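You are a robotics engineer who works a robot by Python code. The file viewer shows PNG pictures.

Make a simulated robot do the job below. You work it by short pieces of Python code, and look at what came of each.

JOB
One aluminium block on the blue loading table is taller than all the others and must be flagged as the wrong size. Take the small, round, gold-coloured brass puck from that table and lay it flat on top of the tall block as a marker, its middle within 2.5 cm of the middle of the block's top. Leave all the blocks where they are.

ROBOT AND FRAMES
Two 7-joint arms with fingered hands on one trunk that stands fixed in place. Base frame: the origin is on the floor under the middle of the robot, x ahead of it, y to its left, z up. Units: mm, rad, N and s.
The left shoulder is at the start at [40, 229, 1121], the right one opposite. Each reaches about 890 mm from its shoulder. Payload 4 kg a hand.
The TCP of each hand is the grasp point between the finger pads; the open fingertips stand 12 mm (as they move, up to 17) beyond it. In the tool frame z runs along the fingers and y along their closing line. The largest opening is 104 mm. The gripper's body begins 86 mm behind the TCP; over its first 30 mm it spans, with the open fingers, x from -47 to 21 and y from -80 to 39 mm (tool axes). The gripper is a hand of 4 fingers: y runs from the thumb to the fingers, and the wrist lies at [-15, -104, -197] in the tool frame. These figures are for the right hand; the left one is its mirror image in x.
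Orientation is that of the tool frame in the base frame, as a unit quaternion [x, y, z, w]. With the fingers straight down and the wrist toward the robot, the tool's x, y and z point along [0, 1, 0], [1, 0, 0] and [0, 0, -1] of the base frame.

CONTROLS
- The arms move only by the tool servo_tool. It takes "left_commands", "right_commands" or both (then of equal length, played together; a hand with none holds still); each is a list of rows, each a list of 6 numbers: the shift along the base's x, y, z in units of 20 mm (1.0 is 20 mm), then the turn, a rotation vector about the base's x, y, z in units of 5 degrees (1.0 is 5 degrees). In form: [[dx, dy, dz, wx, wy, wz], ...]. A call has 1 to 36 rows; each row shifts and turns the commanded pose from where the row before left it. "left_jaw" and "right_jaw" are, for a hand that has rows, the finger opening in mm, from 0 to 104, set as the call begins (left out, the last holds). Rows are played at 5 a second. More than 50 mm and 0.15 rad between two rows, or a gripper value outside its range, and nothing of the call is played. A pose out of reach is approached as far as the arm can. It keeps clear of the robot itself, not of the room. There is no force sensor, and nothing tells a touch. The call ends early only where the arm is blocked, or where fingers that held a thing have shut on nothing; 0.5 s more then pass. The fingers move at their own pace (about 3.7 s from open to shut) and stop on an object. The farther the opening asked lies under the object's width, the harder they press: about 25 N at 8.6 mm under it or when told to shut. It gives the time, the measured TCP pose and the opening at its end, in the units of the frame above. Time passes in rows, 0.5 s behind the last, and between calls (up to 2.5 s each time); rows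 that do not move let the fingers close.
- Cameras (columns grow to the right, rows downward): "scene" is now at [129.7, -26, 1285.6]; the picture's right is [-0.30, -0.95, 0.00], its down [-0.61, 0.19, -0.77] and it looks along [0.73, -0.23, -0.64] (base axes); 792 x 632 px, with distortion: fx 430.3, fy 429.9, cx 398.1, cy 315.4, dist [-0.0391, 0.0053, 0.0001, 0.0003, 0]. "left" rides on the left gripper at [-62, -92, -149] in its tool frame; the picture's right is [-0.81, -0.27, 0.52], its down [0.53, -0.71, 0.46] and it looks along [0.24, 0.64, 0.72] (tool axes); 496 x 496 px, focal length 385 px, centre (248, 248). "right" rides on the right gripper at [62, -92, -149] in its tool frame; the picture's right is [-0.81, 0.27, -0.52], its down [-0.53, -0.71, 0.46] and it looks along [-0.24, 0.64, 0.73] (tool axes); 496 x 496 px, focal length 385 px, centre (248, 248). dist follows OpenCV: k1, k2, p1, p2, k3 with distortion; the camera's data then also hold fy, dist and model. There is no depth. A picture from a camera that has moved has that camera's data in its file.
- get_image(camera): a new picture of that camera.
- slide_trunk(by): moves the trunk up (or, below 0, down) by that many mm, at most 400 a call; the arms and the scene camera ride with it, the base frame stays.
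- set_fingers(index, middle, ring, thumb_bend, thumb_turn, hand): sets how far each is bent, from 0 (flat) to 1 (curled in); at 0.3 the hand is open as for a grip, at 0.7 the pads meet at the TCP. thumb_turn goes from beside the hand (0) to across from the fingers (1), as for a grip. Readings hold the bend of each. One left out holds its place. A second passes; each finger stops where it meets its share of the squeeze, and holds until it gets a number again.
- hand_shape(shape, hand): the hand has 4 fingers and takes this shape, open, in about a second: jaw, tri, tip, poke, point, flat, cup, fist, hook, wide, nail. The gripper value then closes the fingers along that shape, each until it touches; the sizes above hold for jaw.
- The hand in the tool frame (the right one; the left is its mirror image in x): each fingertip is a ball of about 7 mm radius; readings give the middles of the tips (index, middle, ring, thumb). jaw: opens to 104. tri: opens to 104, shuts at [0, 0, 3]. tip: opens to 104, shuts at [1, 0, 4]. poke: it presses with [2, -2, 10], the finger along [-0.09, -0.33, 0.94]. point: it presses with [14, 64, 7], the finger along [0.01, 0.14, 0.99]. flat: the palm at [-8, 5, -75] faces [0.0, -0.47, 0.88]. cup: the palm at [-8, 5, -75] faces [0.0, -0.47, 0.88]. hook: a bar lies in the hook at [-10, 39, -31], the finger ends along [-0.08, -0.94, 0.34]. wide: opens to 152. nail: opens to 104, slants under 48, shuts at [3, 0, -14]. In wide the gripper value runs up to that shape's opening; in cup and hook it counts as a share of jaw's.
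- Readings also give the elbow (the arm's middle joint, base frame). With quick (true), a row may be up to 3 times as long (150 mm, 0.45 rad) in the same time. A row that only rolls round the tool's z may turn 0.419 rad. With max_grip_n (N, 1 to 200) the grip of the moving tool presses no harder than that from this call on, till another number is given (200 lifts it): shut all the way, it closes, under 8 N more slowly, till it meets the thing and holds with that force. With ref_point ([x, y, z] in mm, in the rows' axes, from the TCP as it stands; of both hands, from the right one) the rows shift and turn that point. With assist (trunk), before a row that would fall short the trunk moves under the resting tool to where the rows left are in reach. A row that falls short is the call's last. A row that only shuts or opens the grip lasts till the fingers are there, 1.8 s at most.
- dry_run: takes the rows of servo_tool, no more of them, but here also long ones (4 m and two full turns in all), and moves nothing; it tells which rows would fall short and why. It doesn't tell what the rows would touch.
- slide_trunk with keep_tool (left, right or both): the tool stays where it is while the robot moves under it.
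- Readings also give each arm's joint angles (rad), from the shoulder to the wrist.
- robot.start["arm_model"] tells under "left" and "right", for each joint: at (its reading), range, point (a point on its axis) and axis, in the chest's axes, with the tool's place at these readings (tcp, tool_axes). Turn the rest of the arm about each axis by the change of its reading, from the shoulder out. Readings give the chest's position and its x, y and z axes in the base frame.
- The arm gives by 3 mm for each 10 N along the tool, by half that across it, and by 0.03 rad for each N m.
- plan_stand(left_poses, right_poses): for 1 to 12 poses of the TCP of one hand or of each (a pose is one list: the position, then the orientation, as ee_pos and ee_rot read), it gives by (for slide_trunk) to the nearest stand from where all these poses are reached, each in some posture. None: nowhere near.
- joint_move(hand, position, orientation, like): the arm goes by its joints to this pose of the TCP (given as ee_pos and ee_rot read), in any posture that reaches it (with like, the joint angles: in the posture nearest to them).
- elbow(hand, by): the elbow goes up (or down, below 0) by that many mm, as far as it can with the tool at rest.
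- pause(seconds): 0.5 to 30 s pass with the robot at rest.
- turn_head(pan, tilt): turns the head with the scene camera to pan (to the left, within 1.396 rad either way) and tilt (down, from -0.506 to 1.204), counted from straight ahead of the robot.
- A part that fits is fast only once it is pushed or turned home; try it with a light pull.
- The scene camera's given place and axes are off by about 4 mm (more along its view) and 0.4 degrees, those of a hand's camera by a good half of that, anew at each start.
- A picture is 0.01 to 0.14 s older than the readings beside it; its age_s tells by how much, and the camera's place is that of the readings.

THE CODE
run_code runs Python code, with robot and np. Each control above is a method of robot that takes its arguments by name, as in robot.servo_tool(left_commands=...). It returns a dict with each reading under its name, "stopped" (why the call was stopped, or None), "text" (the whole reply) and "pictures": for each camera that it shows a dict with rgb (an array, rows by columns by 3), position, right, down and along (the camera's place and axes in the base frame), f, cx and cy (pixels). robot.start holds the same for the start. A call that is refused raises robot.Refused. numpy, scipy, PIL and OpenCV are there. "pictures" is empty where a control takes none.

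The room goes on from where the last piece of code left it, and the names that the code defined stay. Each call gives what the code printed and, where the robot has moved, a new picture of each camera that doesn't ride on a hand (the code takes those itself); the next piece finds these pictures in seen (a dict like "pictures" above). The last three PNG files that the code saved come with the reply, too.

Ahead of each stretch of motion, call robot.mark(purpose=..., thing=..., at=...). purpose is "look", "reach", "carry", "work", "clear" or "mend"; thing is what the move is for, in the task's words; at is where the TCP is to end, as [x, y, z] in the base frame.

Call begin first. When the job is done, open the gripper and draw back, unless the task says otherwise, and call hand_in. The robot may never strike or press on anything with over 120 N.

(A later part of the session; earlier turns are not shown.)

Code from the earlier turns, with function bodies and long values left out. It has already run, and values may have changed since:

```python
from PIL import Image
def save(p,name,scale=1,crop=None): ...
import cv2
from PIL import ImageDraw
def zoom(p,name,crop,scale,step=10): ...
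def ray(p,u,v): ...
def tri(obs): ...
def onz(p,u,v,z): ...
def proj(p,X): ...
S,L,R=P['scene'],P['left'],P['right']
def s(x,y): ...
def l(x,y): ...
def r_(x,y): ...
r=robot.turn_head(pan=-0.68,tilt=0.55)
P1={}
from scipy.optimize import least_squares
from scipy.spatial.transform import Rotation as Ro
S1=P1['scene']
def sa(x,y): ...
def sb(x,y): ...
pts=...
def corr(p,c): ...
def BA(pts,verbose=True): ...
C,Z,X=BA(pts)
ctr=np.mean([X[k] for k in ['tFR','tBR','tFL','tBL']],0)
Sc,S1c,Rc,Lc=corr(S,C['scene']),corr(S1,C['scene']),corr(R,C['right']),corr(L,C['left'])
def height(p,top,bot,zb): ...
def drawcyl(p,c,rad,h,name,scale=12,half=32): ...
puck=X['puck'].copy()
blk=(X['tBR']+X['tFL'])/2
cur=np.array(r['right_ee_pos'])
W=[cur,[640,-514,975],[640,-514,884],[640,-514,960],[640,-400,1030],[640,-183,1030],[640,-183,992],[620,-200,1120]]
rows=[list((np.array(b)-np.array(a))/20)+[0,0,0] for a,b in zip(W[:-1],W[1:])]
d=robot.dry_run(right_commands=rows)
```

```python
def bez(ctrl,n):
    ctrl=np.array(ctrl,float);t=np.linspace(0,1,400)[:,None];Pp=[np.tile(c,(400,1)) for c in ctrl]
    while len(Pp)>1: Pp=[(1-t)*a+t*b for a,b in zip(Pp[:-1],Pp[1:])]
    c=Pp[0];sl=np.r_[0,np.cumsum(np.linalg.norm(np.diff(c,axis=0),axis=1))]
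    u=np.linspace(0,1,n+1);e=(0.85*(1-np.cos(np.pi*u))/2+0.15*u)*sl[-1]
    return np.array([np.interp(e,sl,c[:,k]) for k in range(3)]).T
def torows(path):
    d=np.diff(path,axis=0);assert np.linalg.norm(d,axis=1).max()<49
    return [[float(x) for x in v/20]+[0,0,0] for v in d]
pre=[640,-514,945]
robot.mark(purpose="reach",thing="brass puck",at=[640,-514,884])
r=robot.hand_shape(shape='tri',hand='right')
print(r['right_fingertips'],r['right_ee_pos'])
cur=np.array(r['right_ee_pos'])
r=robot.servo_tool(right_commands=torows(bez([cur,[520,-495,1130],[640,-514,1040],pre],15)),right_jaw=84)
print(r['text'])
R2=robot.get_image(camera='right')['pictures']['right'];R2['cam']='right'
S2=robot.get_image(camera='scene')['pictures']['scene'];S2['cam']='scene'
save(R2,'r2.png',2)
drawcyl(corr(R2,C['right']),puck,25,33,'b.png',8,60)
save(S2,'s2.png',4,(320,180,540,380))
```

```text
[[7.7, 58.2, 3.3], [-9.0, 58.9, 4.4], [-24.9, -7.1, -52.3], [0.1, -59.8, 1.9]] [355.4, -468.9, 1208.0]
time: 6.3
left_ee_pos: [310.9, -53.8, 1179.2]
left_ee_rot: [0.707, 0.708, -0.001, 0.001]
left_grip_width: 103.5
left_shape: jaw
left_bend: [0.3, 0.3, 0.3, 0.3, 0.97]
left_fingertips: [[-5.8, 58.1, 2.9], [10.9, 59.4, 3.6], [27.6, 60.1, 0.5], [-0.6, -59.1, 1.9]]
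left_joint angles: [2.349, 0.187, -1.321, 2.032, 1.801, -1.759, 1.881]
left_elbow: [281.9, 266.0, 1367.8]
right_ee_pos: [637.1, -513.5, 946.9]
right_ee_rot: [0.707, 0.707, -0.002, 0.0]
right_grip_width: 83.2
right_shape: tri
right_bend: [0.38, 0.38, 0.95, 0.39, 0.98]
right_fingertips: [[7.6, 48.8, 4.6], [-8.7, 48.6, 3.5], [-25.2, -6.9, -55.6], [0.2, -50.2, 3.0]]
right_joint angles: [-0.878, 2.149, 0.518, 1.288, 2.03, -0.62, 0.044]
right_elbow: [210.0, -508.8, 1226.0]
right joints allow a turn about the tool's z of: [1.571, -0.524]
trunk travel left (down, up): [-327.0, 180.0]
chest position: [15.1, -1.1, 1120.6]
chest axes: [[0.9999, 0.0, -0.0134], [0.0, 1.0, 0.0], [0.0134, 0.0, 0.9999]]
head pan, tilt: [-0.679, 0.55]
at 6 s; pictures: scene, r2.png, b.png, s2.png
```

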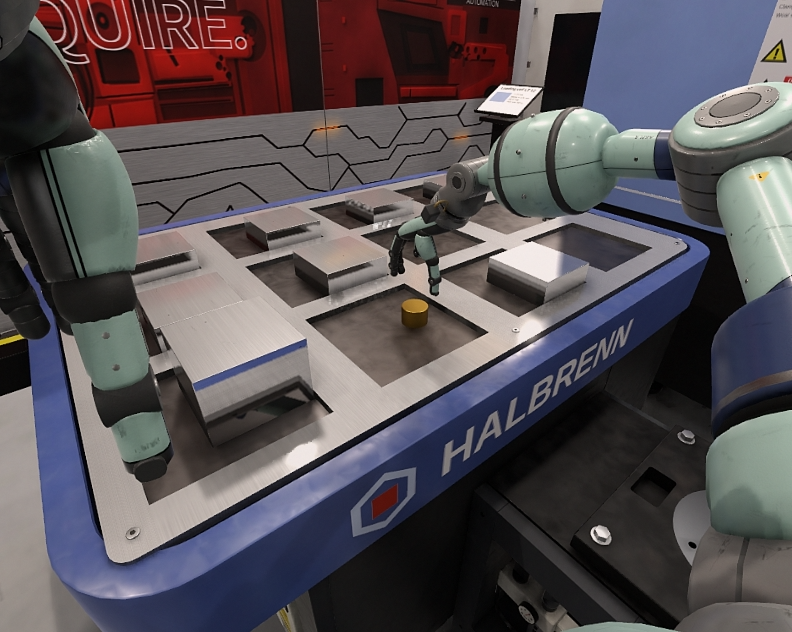

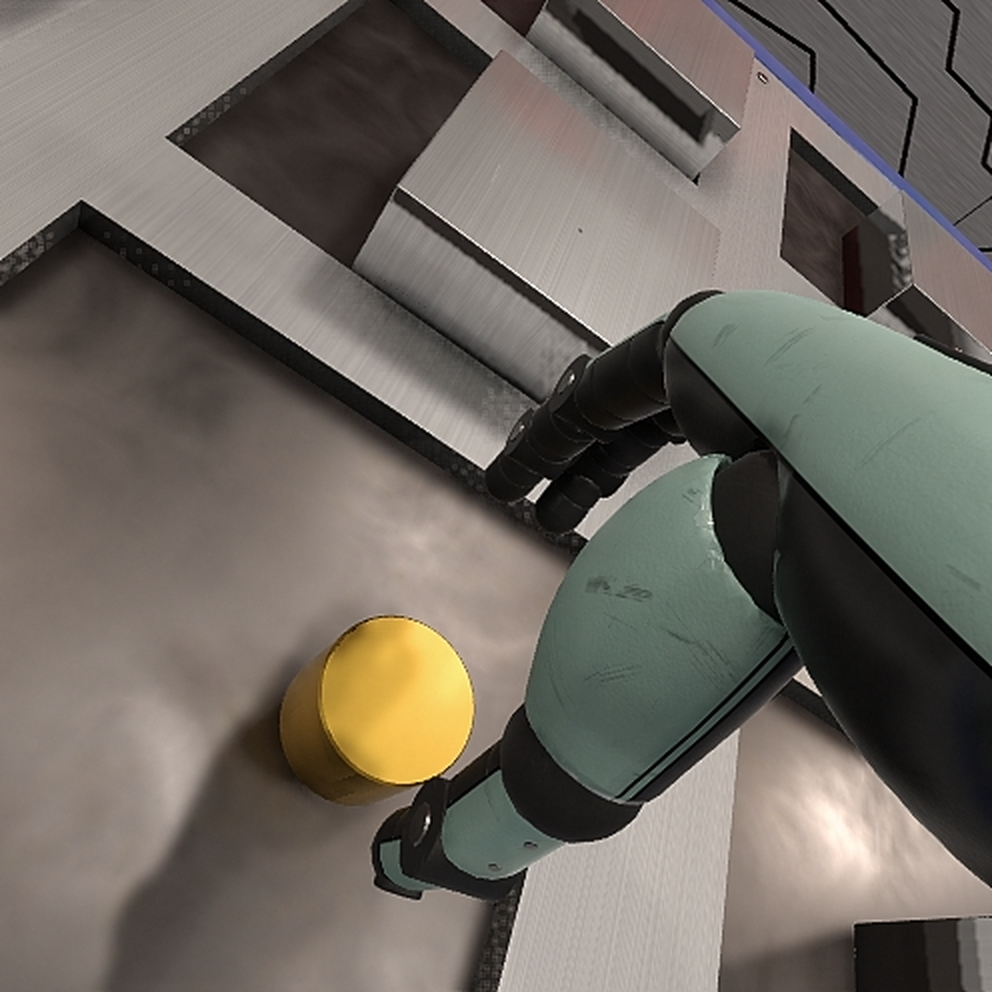

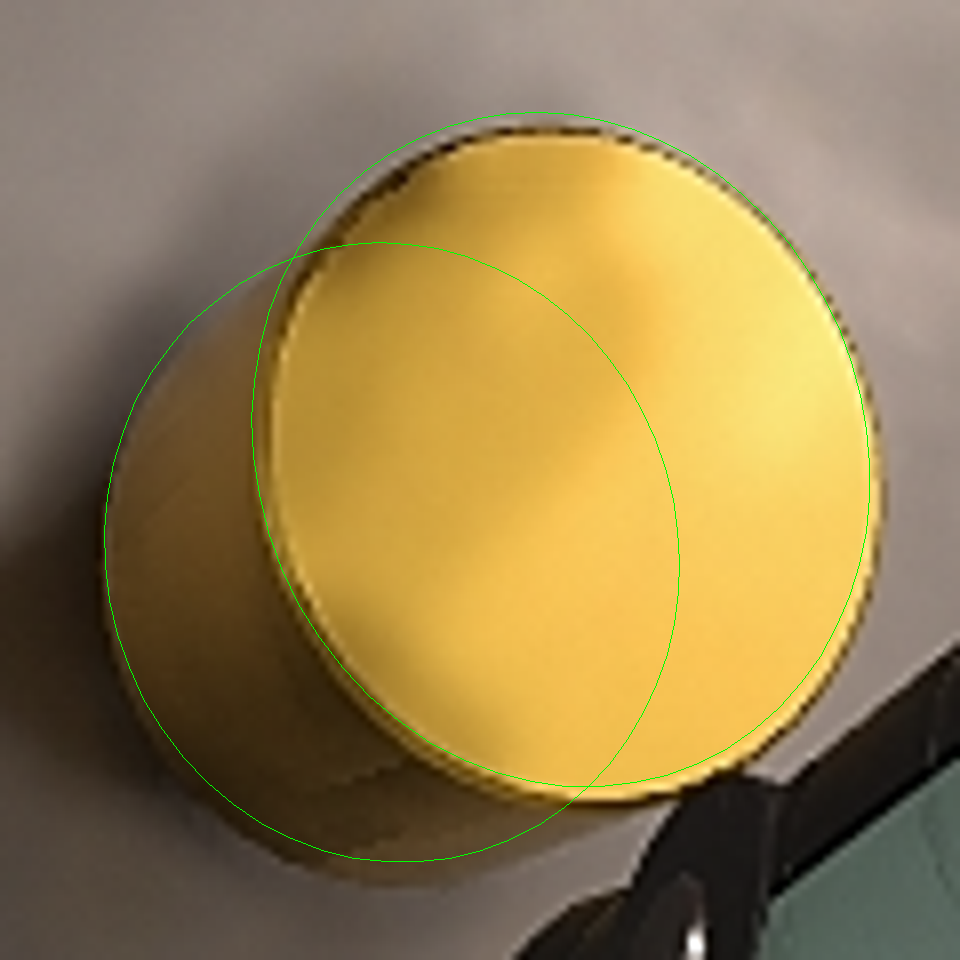

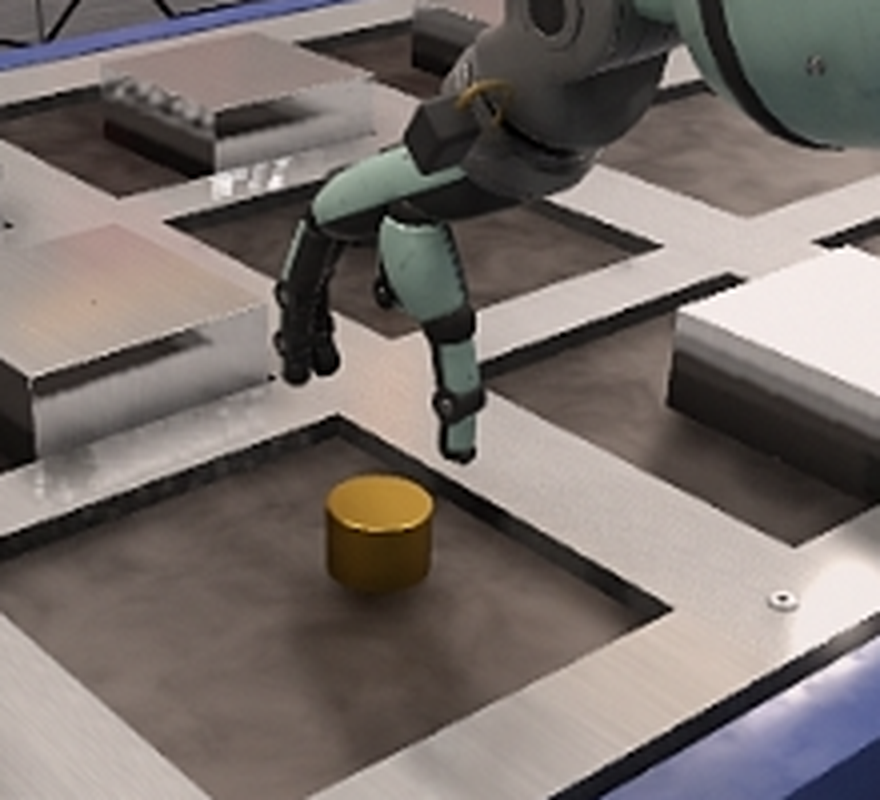

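```python
def r2(x,y): return (R2,x/2-.5,y/2-.5)
pts['puck'][1].append(r2(397.5,701.5))
pts['pBL'][1].append(r2(81,200))
pts['p11FL'][1].append(r2(165,137))
pts['mFL'][1].append(r2(399,186))
pts['mBL'][1].append(r2(500,49))
del pts['tBL']
C,Z,X=BA(pts,False);print(C,Z,X['puck'],(X['tBR']+X['tFL'])/2)
g=robot.get_image(camera='right');print(g.keys());print(g['text'][:600])
print(R2['position'],g['pictures']['right']['position'])
drawcyl(corr(R2,C['right']),X['puck'],25,35,'b.png',8,60)
```

```text
{'scene': array([-0.51,  0.49,  2.41,  0.39, -0.2 , -0.14]), 'left': array([-0.09, -0.22, -8.64, -0.  , -0.02,  0.01]), 'right': array([-1.88,  1.09, -2.8 , -0.41, -0.05, -0.08])} {'low': np.float64(919.9009014273934), 'plate': np.float64(874.7627018805034), 'puck': np.float64(895.5317214466496), 'tall': np.float64(969.7474681849019)} [ 633.32 -512.74  895.53] [ 635.36 -183.47  969.83]
dict_keys(['stopped', 'text', 'taken', 'pictures'])
taken
[ 544.9 -451.6 1097.7] [ 544.9 -451.6 1097.7]
at 6 s; pictures: b.png
```

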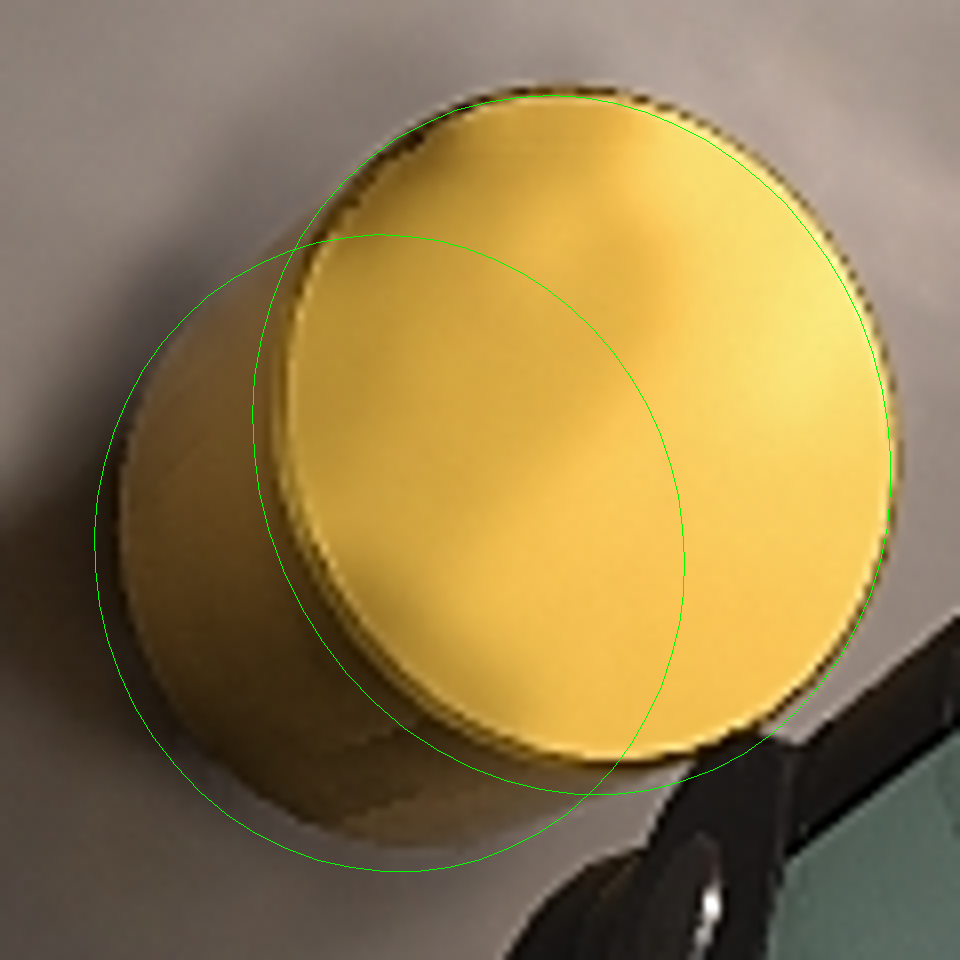

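```python
R2b=g['pictures']['right']
print(np.abs(R2b['rgb'].astype(float)-R2['rgb']).mean(), R2['age_s'])
g1=cv2.cvtColor(np.asarray(R2['rgb']),cv2.COLOR_RGB2GRAY).astype(np.float32);g2=cv2.cvtColor(np.asarray(R2b['rgb']),cv2.COLOR_RGB2GRAY).astype(np.float32)
print(cv2.phaseCorrelate(g1[290:385,120:245],g2[290:385,120:245]))
def BA2(pts,views):
    names=list(pts);cams=['scene','left','right'];planes=sorted({v[0] for v in pts.values()})
    X0=np.array([tri(pts[n][1])[0] if n!='pBR' else onz(*pts[n][1][0],870) for n in names])
    z0=[np.mean([X0[i,2] for i,n in enumerate(names) if pts[n][0]==pl]) for pl in planes]
    sig={'scene':[3,3,5,.35,.35,.35],'left':[2,2,3,.25,.25,.25],'right':[2,2,3,.25,.25,.25]}
    nv=len(views);k=18+6*nv
    def un(x):
        C=dict(zip(cams,x[:18].reshape(3,6)));V=x[18:k].reshape(nv,6)
        Q={id(p):corr(p,C[p['cam']]+V[i]) for i,p in enumerate(views)}
        return C,V,Q,dict(zip(planes,x[k:k+len(planes)])),dict(zip(names,x[k+len(planes):].reshape(-1,3)))
    def f(x):
        C,V,Q,Z,X=un(x);res=list((V/[1,1,1,.15,.15,.15]).ravel())
        for c in cams: res+=list(C[c]/sig[c])
        for n in names:
            res.append((X[n][2]-Z[pts[n][0]])/0.7)
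            for p,u,v in pts[n][1]: res+=list((proj(Q[id(p)],X[n])-[u,v])/0.5)
        return np.array(res)
    o=least_squares(f,np.r_[np.zeros(k),z0,X0.ravel()])
    C,V,Q,Z,X=un(o.x);print(C,V,Z,sep='\n')
    for n in ['puck','tFR','tBR','tFL','pBL','p11FL','mFL','mBL']: print(n,X[n],[round(float(np.linalg.norm(proj(Q[id(p)],X[n])-[u,v])),1) for p,u,v in pts[n][1]])
    return C,Q,Z,X
C,Q,Z,X=BA2(pts,[S,S1,L,R,R2])
drawcyl(Q[id(R2)],X['puck'],25,35,'b.png',8,60)
Rt=Ro.from_quat(r['right_ee_rot']);tips=np.array(r['right_ee_pos'])+Rt.apply(r['right_fingertips'])
def drawtips(p,tips,name,crop,scale):
    im=Image.fromarray(np.asarray(p['rgb']).astype(np.uint8)).crop(crop);im=im.resize((im.width*scale,im.height*scale),Image.BICUBIC);d=ImageDraw.Draw(im)
    for t in tips:
        u=(proj(p,t)+.5-crop[:2])*scale;rr=7*p['f']/((t-p['position'])@p['along'])*scale
        d.ellipse([u[0]-rr,u[1]-rr,u[0]+rr,u[1]+rr],outline=(0,255,0))
    im.save(name)
q=dict(Q[id(S1)]);q['rgb']=S2['rgb']
drawtips(q,tips,'a.png',(375,240,465,335),10)
drawtips(corr(R2,C['right']),tips,'c.png',(130,190,330,470),4)
```

```text
8.569506319372183 0.043
((0.49086560867911544, 0.006100002359971768), 0.9911582908630371)
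{'scene': array([-1.18,  0.49,  5.84,  0.38, -0.2 , -0.09]), 'left': array([ 0.37, -1.14, -4.92,  0.02, -0.03,  0.04]), 'right': array([-1.87,  0.25,  0.05, -0.3 , -0.02, -0.07])}
[[ 0.37  0.05  0.3   0.07 -0.01  0.03]
 [-0.5   0.   -0.07 -0.   -0.03 -0.04]
 [ 0.09 -0.28 -0.55  0.01 -0.01  0.01]
 [-0.    0.02 -0.35 -0.09 -0.04  0.02]
 [-0.47  0.04  0.36 -0.02  0.03 -0.04]]
{'low': np.float64(918.8250130791439), 'plate': np.float64(873.5132492160674), 'puck': np.float64(893.917618387597), 'tall': np.float64(968.5733390691659)}
puck [ 636.01 -512.67  893.92] [0.0, 0.4, 0.5, 0.3]
tFR [ 563.91 -257.65  968.33] [0.4, 0.4, 0.3, 0.2]
tBR [ 712.99 -256.41  968.58] [0.5, 0.1, 0.3, 0.9]
tFL [ 562.01 -110.94  968.81] [0.4, 0.5]
pBL [ 747.72 -344.41  873.59] [0.2, 0.4, 0.8, 0.4, 0.6]
p11FL [ 800.81 -344.21  873.46] [0.7, 0.1, 0.7, 0.2, 0.1]
mFL [ 804.06 -428.8   918.27] [0.5, 0.8, 0.3, 0.3]
mBL [ 947.94 -426.4   918.86] [0.2, 0.5, 0.4, 0.2]
at 6 s; pictures: b.png, a.png, c.png
```

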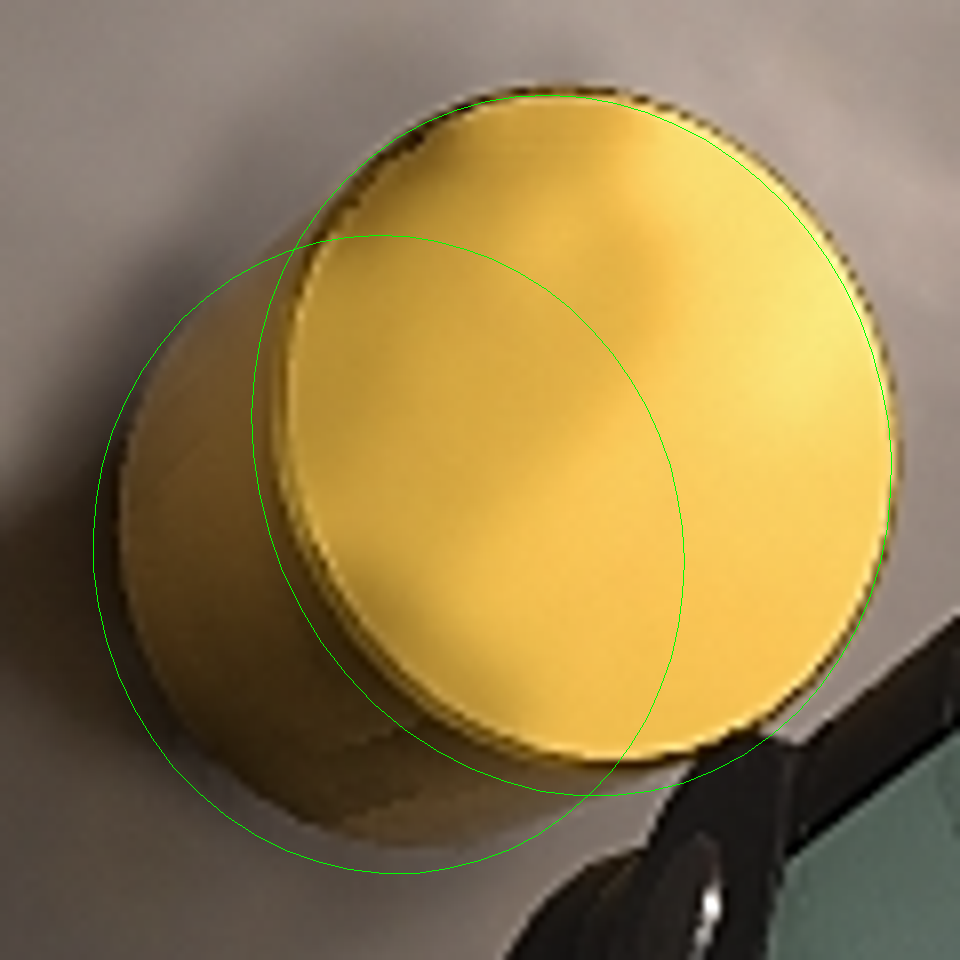

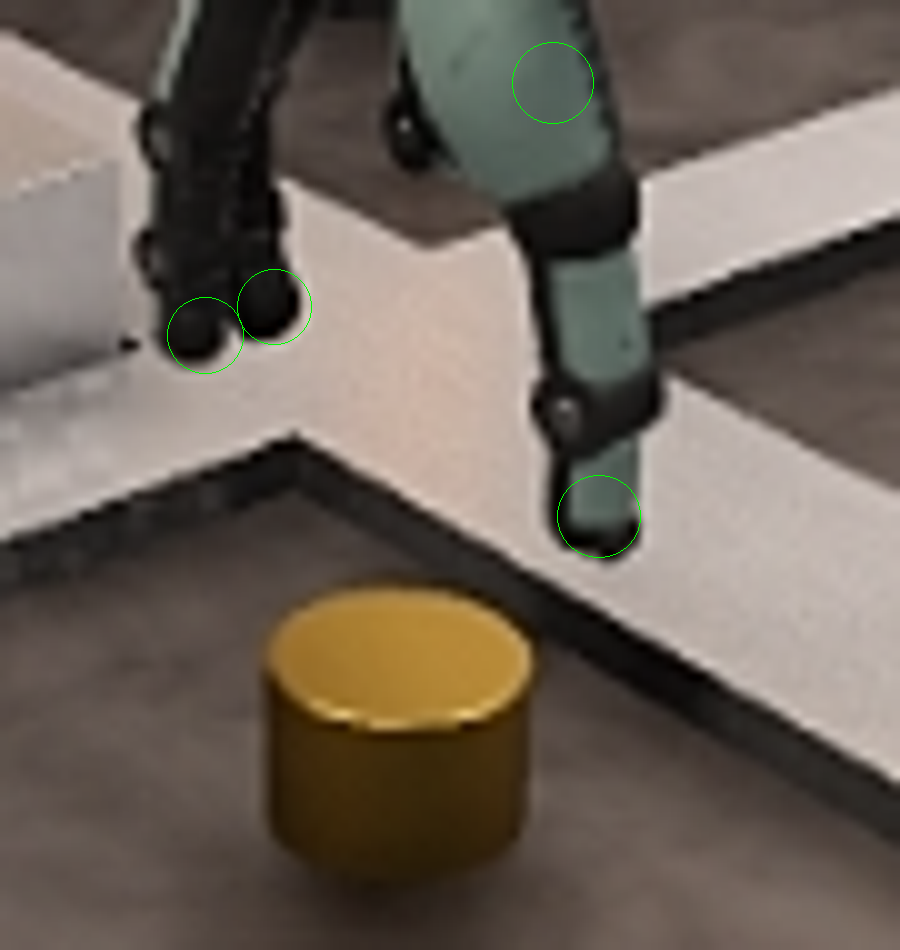

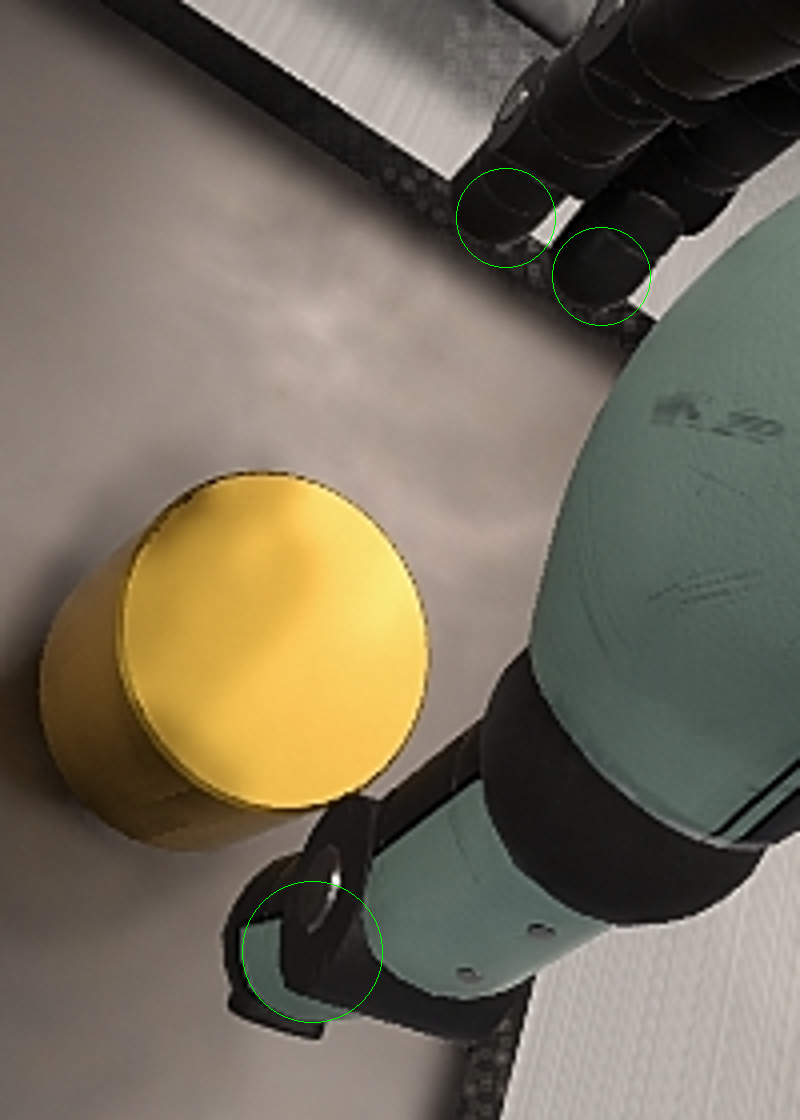

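```python
robot.mark(purpose="reach",thing="brass puck",at=[638,-514,879])
r=robot.servo_tool(right_commands=torows(bez([[640,-514,945],[639.5,-514.5,878.5]],6)),right_jaw=72)
print(r['right_ee_pos'],r['right_ee_rot'],r['right_grip_width'],r['stopped'])
R3=robot.get_image(camera='right')['pictures']['right'];save(R3,'r3.png',2)
if r['stopped'] is None and np.linalg.norm(np.array(r['right_ee_pos'])-[638,-514.3,879])<4:
    r=robot.servo_tool(right_commands=[[0]*6]*2,right_jaw=0,max_grip_n=25)
    print(r['text'])
R4=robot.get_image(camera='right')['pictures']['right'];save(R4,'r4.png',2)
S4=robot.get_image(camera='scene')['pictures']['scene'];save(S4,'s4.png',8,(360,250,470,350))
```

```text
[638.1, -513.9, 879.8] [0.707, 0.707, -0.002, 0.0] 71.8 None
time: 10.3
left_ee_pos: [311.1, -53.9, 1179.2]
left_ee_rot: [0.707, 0.708, -0.001, 0.001]
left_grip_width: 103.5
left_shape: jaw
left_bend: [0.3, 0.3, 0.3, 0.3, 0.97]
left_fingertips: [[-5.8, 58.1, 2.9], [10.9, 59.4, 3.6], [27.6, 60.1, 0.5], [-0.6, -59.1, 1.9]]
left_joint angles: [2.349, 0.187, -1.321, 2.032, 1.801, -1.759, 1.881]
left_elbow: [281.9, 266.0, 1367.8]
right_ee_pos: [638.2, -514.3, 879.7]
right_ee_rot: [0.707, 0.707, 0.0, -0.001]
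right_grip_width: 38.7
right_shape: tri
right_bend: [0.53, 0.53, 1.0, 0.55, 1.0]
right_fingertips: [[9.8, 28.1, 4.6], [-8.4, 29.6, 4.7], [-25.0, -7.2, -62.6], [-0.1, -29.0, 2.6]]
right_joint angles: [-1.021, 2.15, 0.522, 1.283, 2.019, -0.48, 0.051]
right_elbow: [225.0, -505.7, 1200.8]
right joints allow a turn about the tool's z of: [1.396, -0.175]
trunk travel left (down, up): [-327.0, 180.0]
chest position: [15.3, -1.2, 1120.6]
chest axes: [[0.9999, 0.0001, -0.0136], [-0.0001, 1.0, 0.0001], [0.0136, -0.0001, 0.9999]]
head pan, tilt: [-0.679, 0.55]
at 10 s; pictures: scene, r3.png, r4.png, s4.png
```

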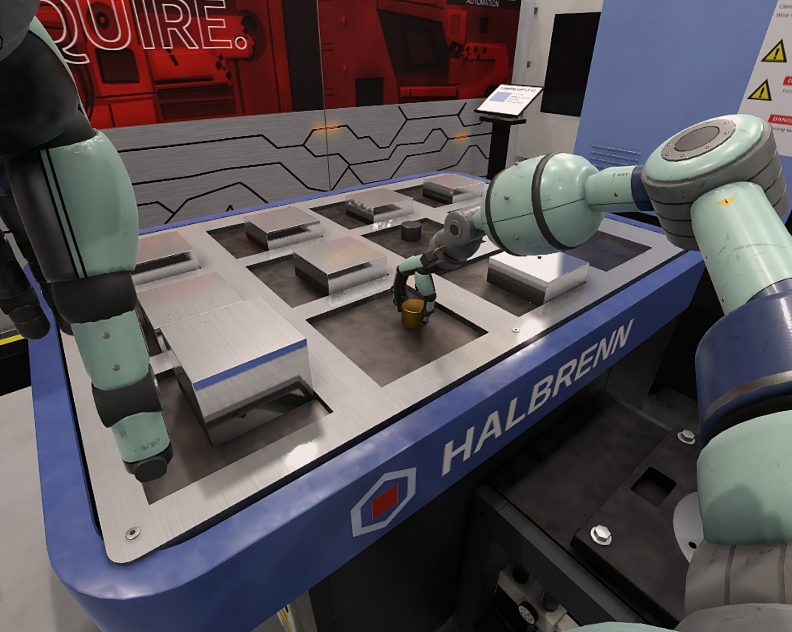

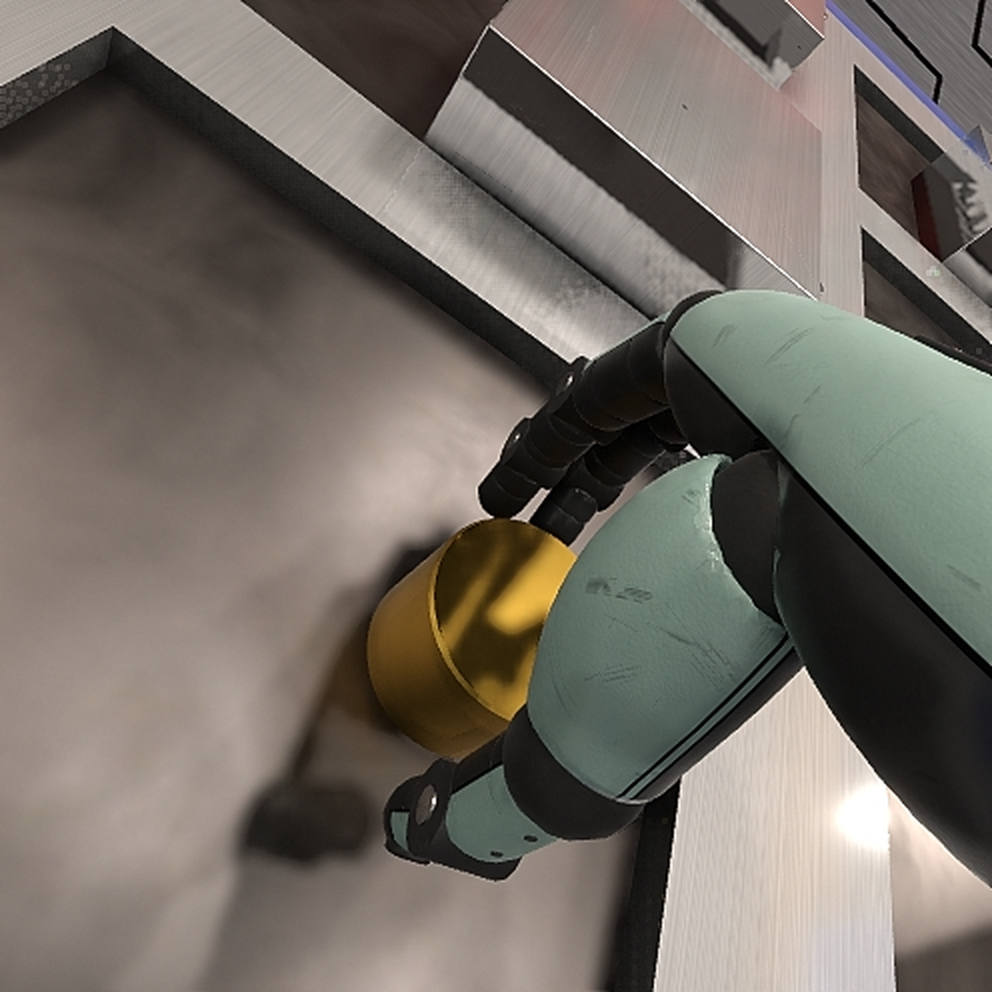

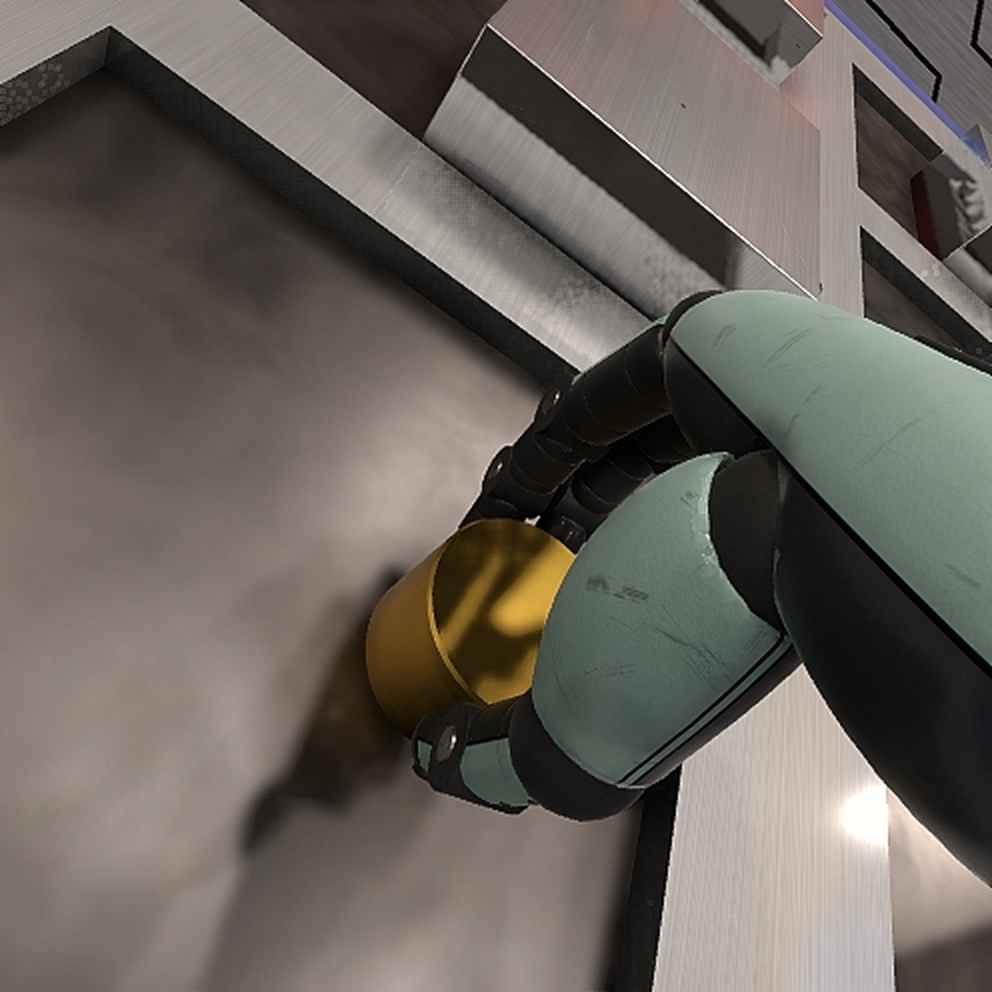

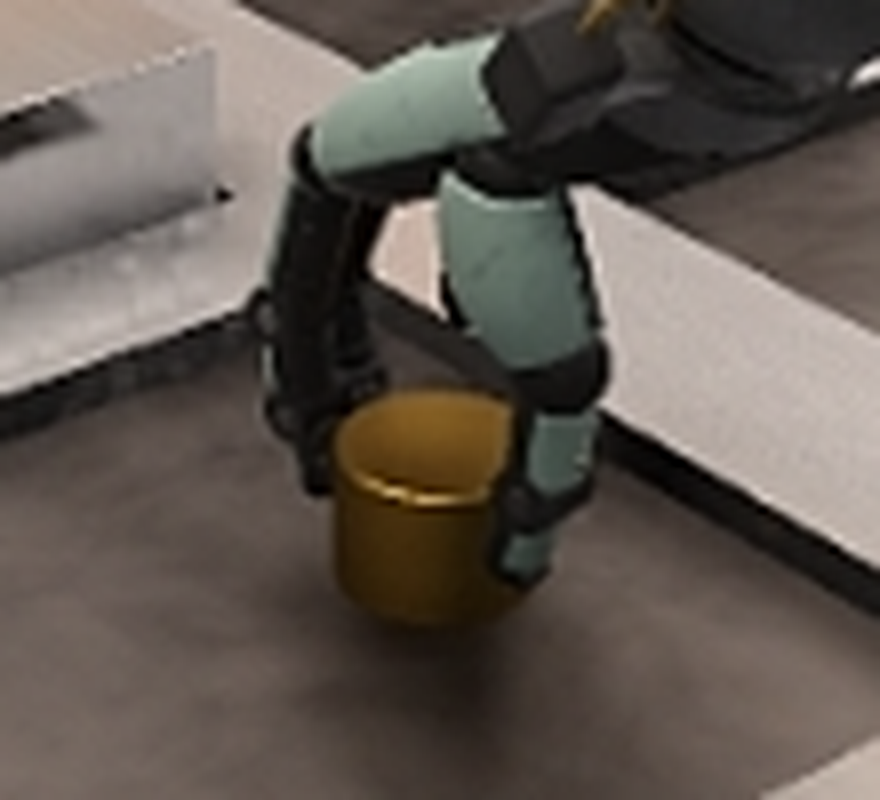

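```python
path=bez([[639.5,-514.5,878.5],[639.5,-514.5,1020],[640,-480,1060],[640,-260,1050],[640,-183.5,1050],[640,-183.5,1008]],20)
print(path.round())
rows=torows(path)
d=robot.dry_run(right_commands=rows+[[0,0,-1.1,0,0,0]]);print(d['text'])
if d['text'].startswith('every row'):
    robot.mark(purpose="carry",thing="brass puck",at=[639,-183.5,987])
    r=robot.servo_tool(right_commands=rows)
    print(r['text'])
    R5=robot.get_image(camera='right')['pictures']['right'];save(R5,'r5.png',2)
    L5=robot.get_image(camera='left')['pictures']['left'];save(L5,'l5.png',4,(250,0,496,246))
    S5=robot.get_image(camera='scene')['pictures']['scene'];save(S5,'s5.png',5,(140,230,340,430))
```

```text
[[ 640. -514.  878.]
 [ 640. -514.  884.]
 [ 640. -514.  895.]
 [ 640. -514.  909.]
 [ 640. -512.  928.]
 [ 640. -507.  951.]
 [ 640. -497.  975.]
 [ 640. -480.  998.]
 [ 640. -455. 1016.]
 [ 640. -425. 1029.]
 [ 640. -393. 1037.]
 [ 640. -360. 1042.]
 [ 640. -328. 1044.]
 [ 640. -297. 1045.]
 [ 640. -268. 1044.]
 [ 640. -242. 1041.]
 [ 640. -219. 1037.]
 [ 640. -201. 1031.]
 [ 640. -189. 1023.]
 [ 640. -184. 1014.]
 [ 640. -184. 1008.]]
every row is in reach
right fingertips at the last pose, as now bent (base frame): [[665.0, -174.0, 983.0], [667.0, -191.0, 983.0], [630.0, -207.0, 1049.0], [609.0, -183.0, 984.0]]
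time: 14.8
left_ee_pos: [311.1, -54.8, 1178.2]
left_ee_rot: [0.707, 0.707, -0.001, 0.0]
left_grip_width: 103.5
left_shape: jaw
left_bend: [0.3, 0.3, 0.3, 0.3, 0.97]
left_fingertips: [[-5.8, 58.1, 2.9], [10.9, 59.4, 3.6], [27.6, 60.1, 0.5], [-0.6, -59.1, 1.9]]
left_joint angles: [2.351, 0.187, -1.321, 2.032, 1.801, -1.759, 1.881]
left_elbow: [280.1, 262.2, 1369.1]
right_ee_pos: [637.4, -182.3, 1007.6]
right_ee_rot: [0.707, 0.708, -0.002, -0.001]
right_grip_width: 38.0
right_shape: tri
right_bend: [0.53, 0.53, 1.0, 0.55, 1.0]
right_fingertips: [[9.8, 28.1, 4.6], [-8.1, 28.7, 3.9], [-25.1, -5.3, -65.0], [1.3, -27.8, 2.8]]
right_joint angles: [-0.916, 2.543, 0.899, 1.679, 1.482, -0.902, 1.108]
right_elbow: [286.1, -403.0, 1285.3]
right joints allow a turn about the tool's z of: [0.349, -1.222]
trunk travel left (down, up): [-327.0, 180.0]
chest position: [15.3, -1.9, 1120.0]
chest axes: [[0.9999, 0.0001, -0.0144], [0.0, 1.0, 0.0004], [0.0144, -0.0004, 0.9999]]
head pan, tilt: [-0.679, 0.55]
at 15 s; pictures: scene, r5.png, l5.png, s5.png
```

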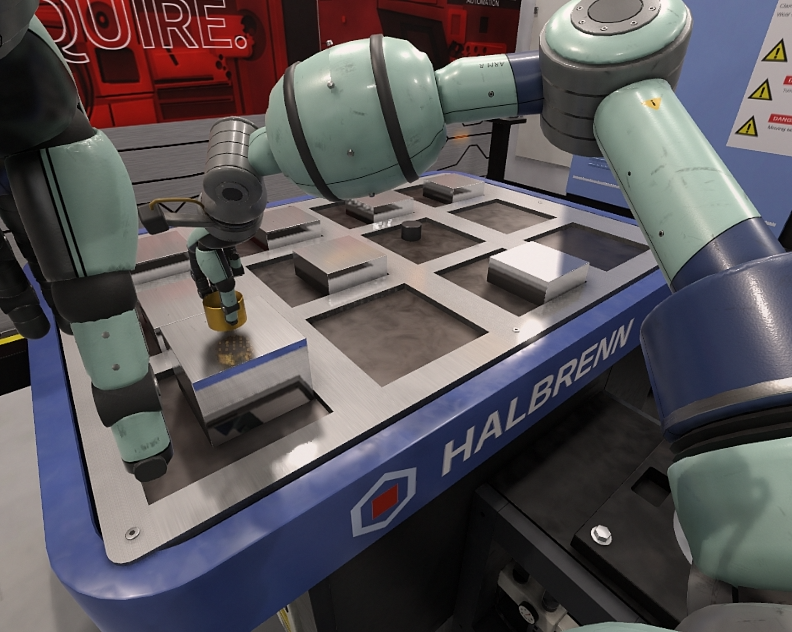

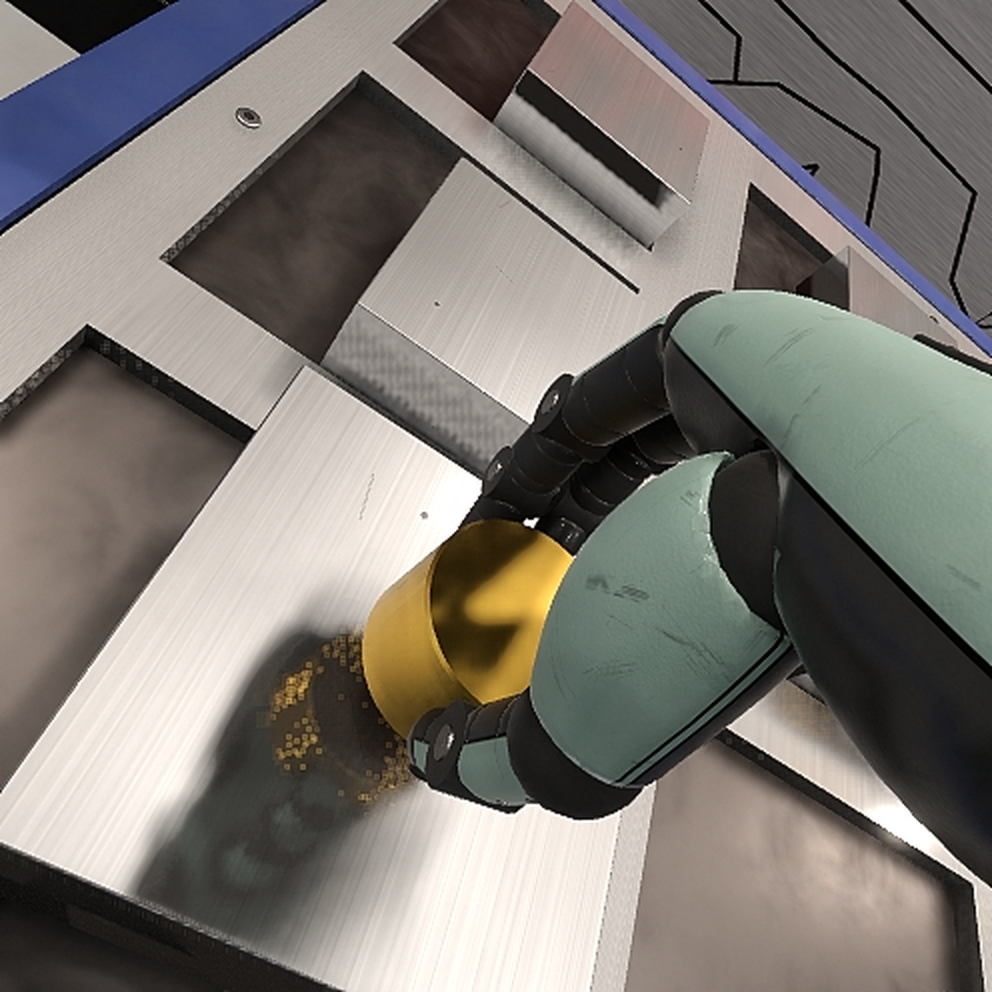

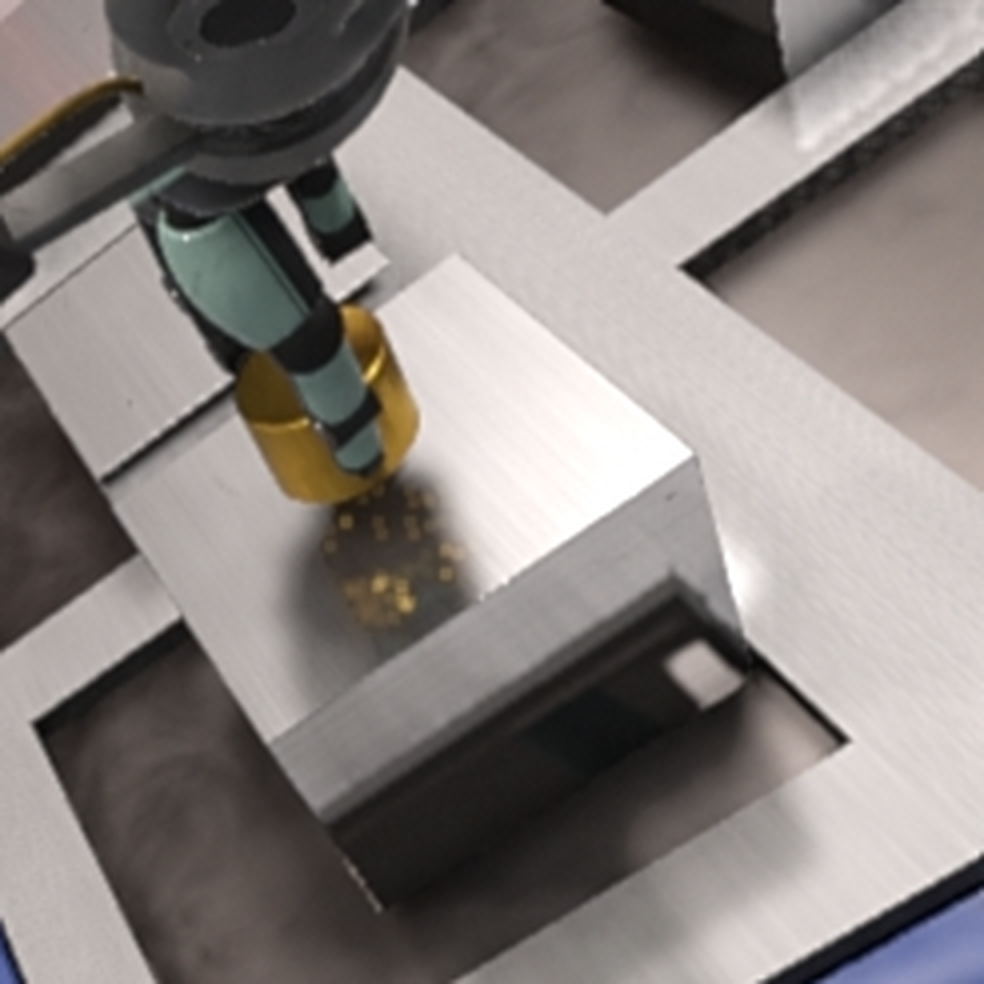

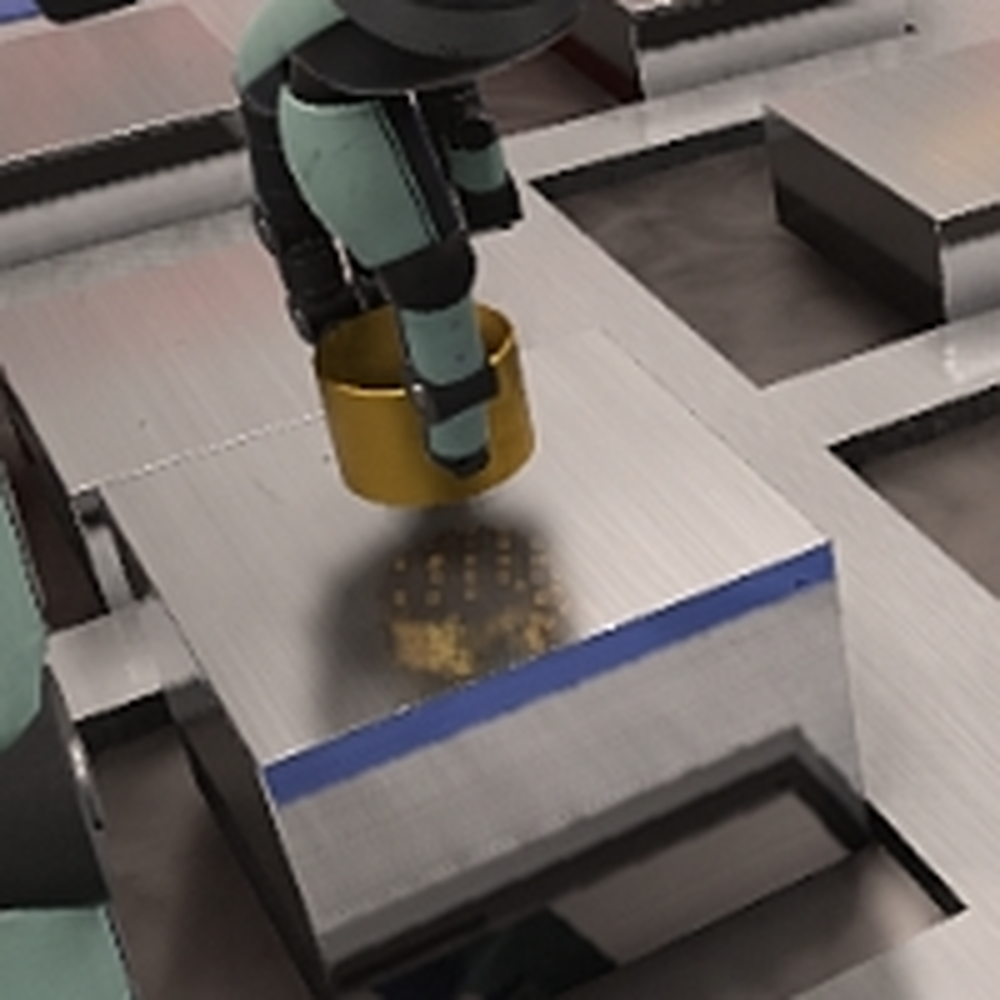

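```python
robot.mark(purpose="carry",thing="brass puck",at=[638,-183.5,986])
r=robot.servo_tool(right_commands=[[0.02,-0.03,-7/20,0,0,0],[0.01,-0.02,-7/20,0,0,0],[0,0,-5/20,0,0,0],[0,0,-3/20,0,0,0]])
print(r['right_ee_pos'],r['right_ee_rot'],r['right_grip_width'],r['right_fingertips'],r['stopped'],r['chest position'],r['chest axes'])
R6=robot.get_image(camera='right')['pictures']['right'];save(R6,'r6.png',2)
L6=robot.get_image(camera='left')['pictures']['left'];save(L6,'l6.png',4,(250,0,496,246))
S6=robot.get_image(camera='scene')['pictures']['scene'];save(S6,'s6.png',5,(140,230,340,430))
```

```text
[638.7, -183.1, 988.9] [0.707, 0.708, 0.0, 0.001] 37.8 [[9.8, 28.1, 4.6], [-8.7, 29.4, 3.9], [-24.8, -3.5, -65.0], [1.3, -27.8, 2.8]] None [15.0, -1.7, 1120.0] [[0.9999, 0.0, -0.0141], [0.0, 1.0, 0.0001], [0.0141, -0.0001, 0.9999]]
at 16 s; pictures: scene, r6.png, l6.png, s6.png
```

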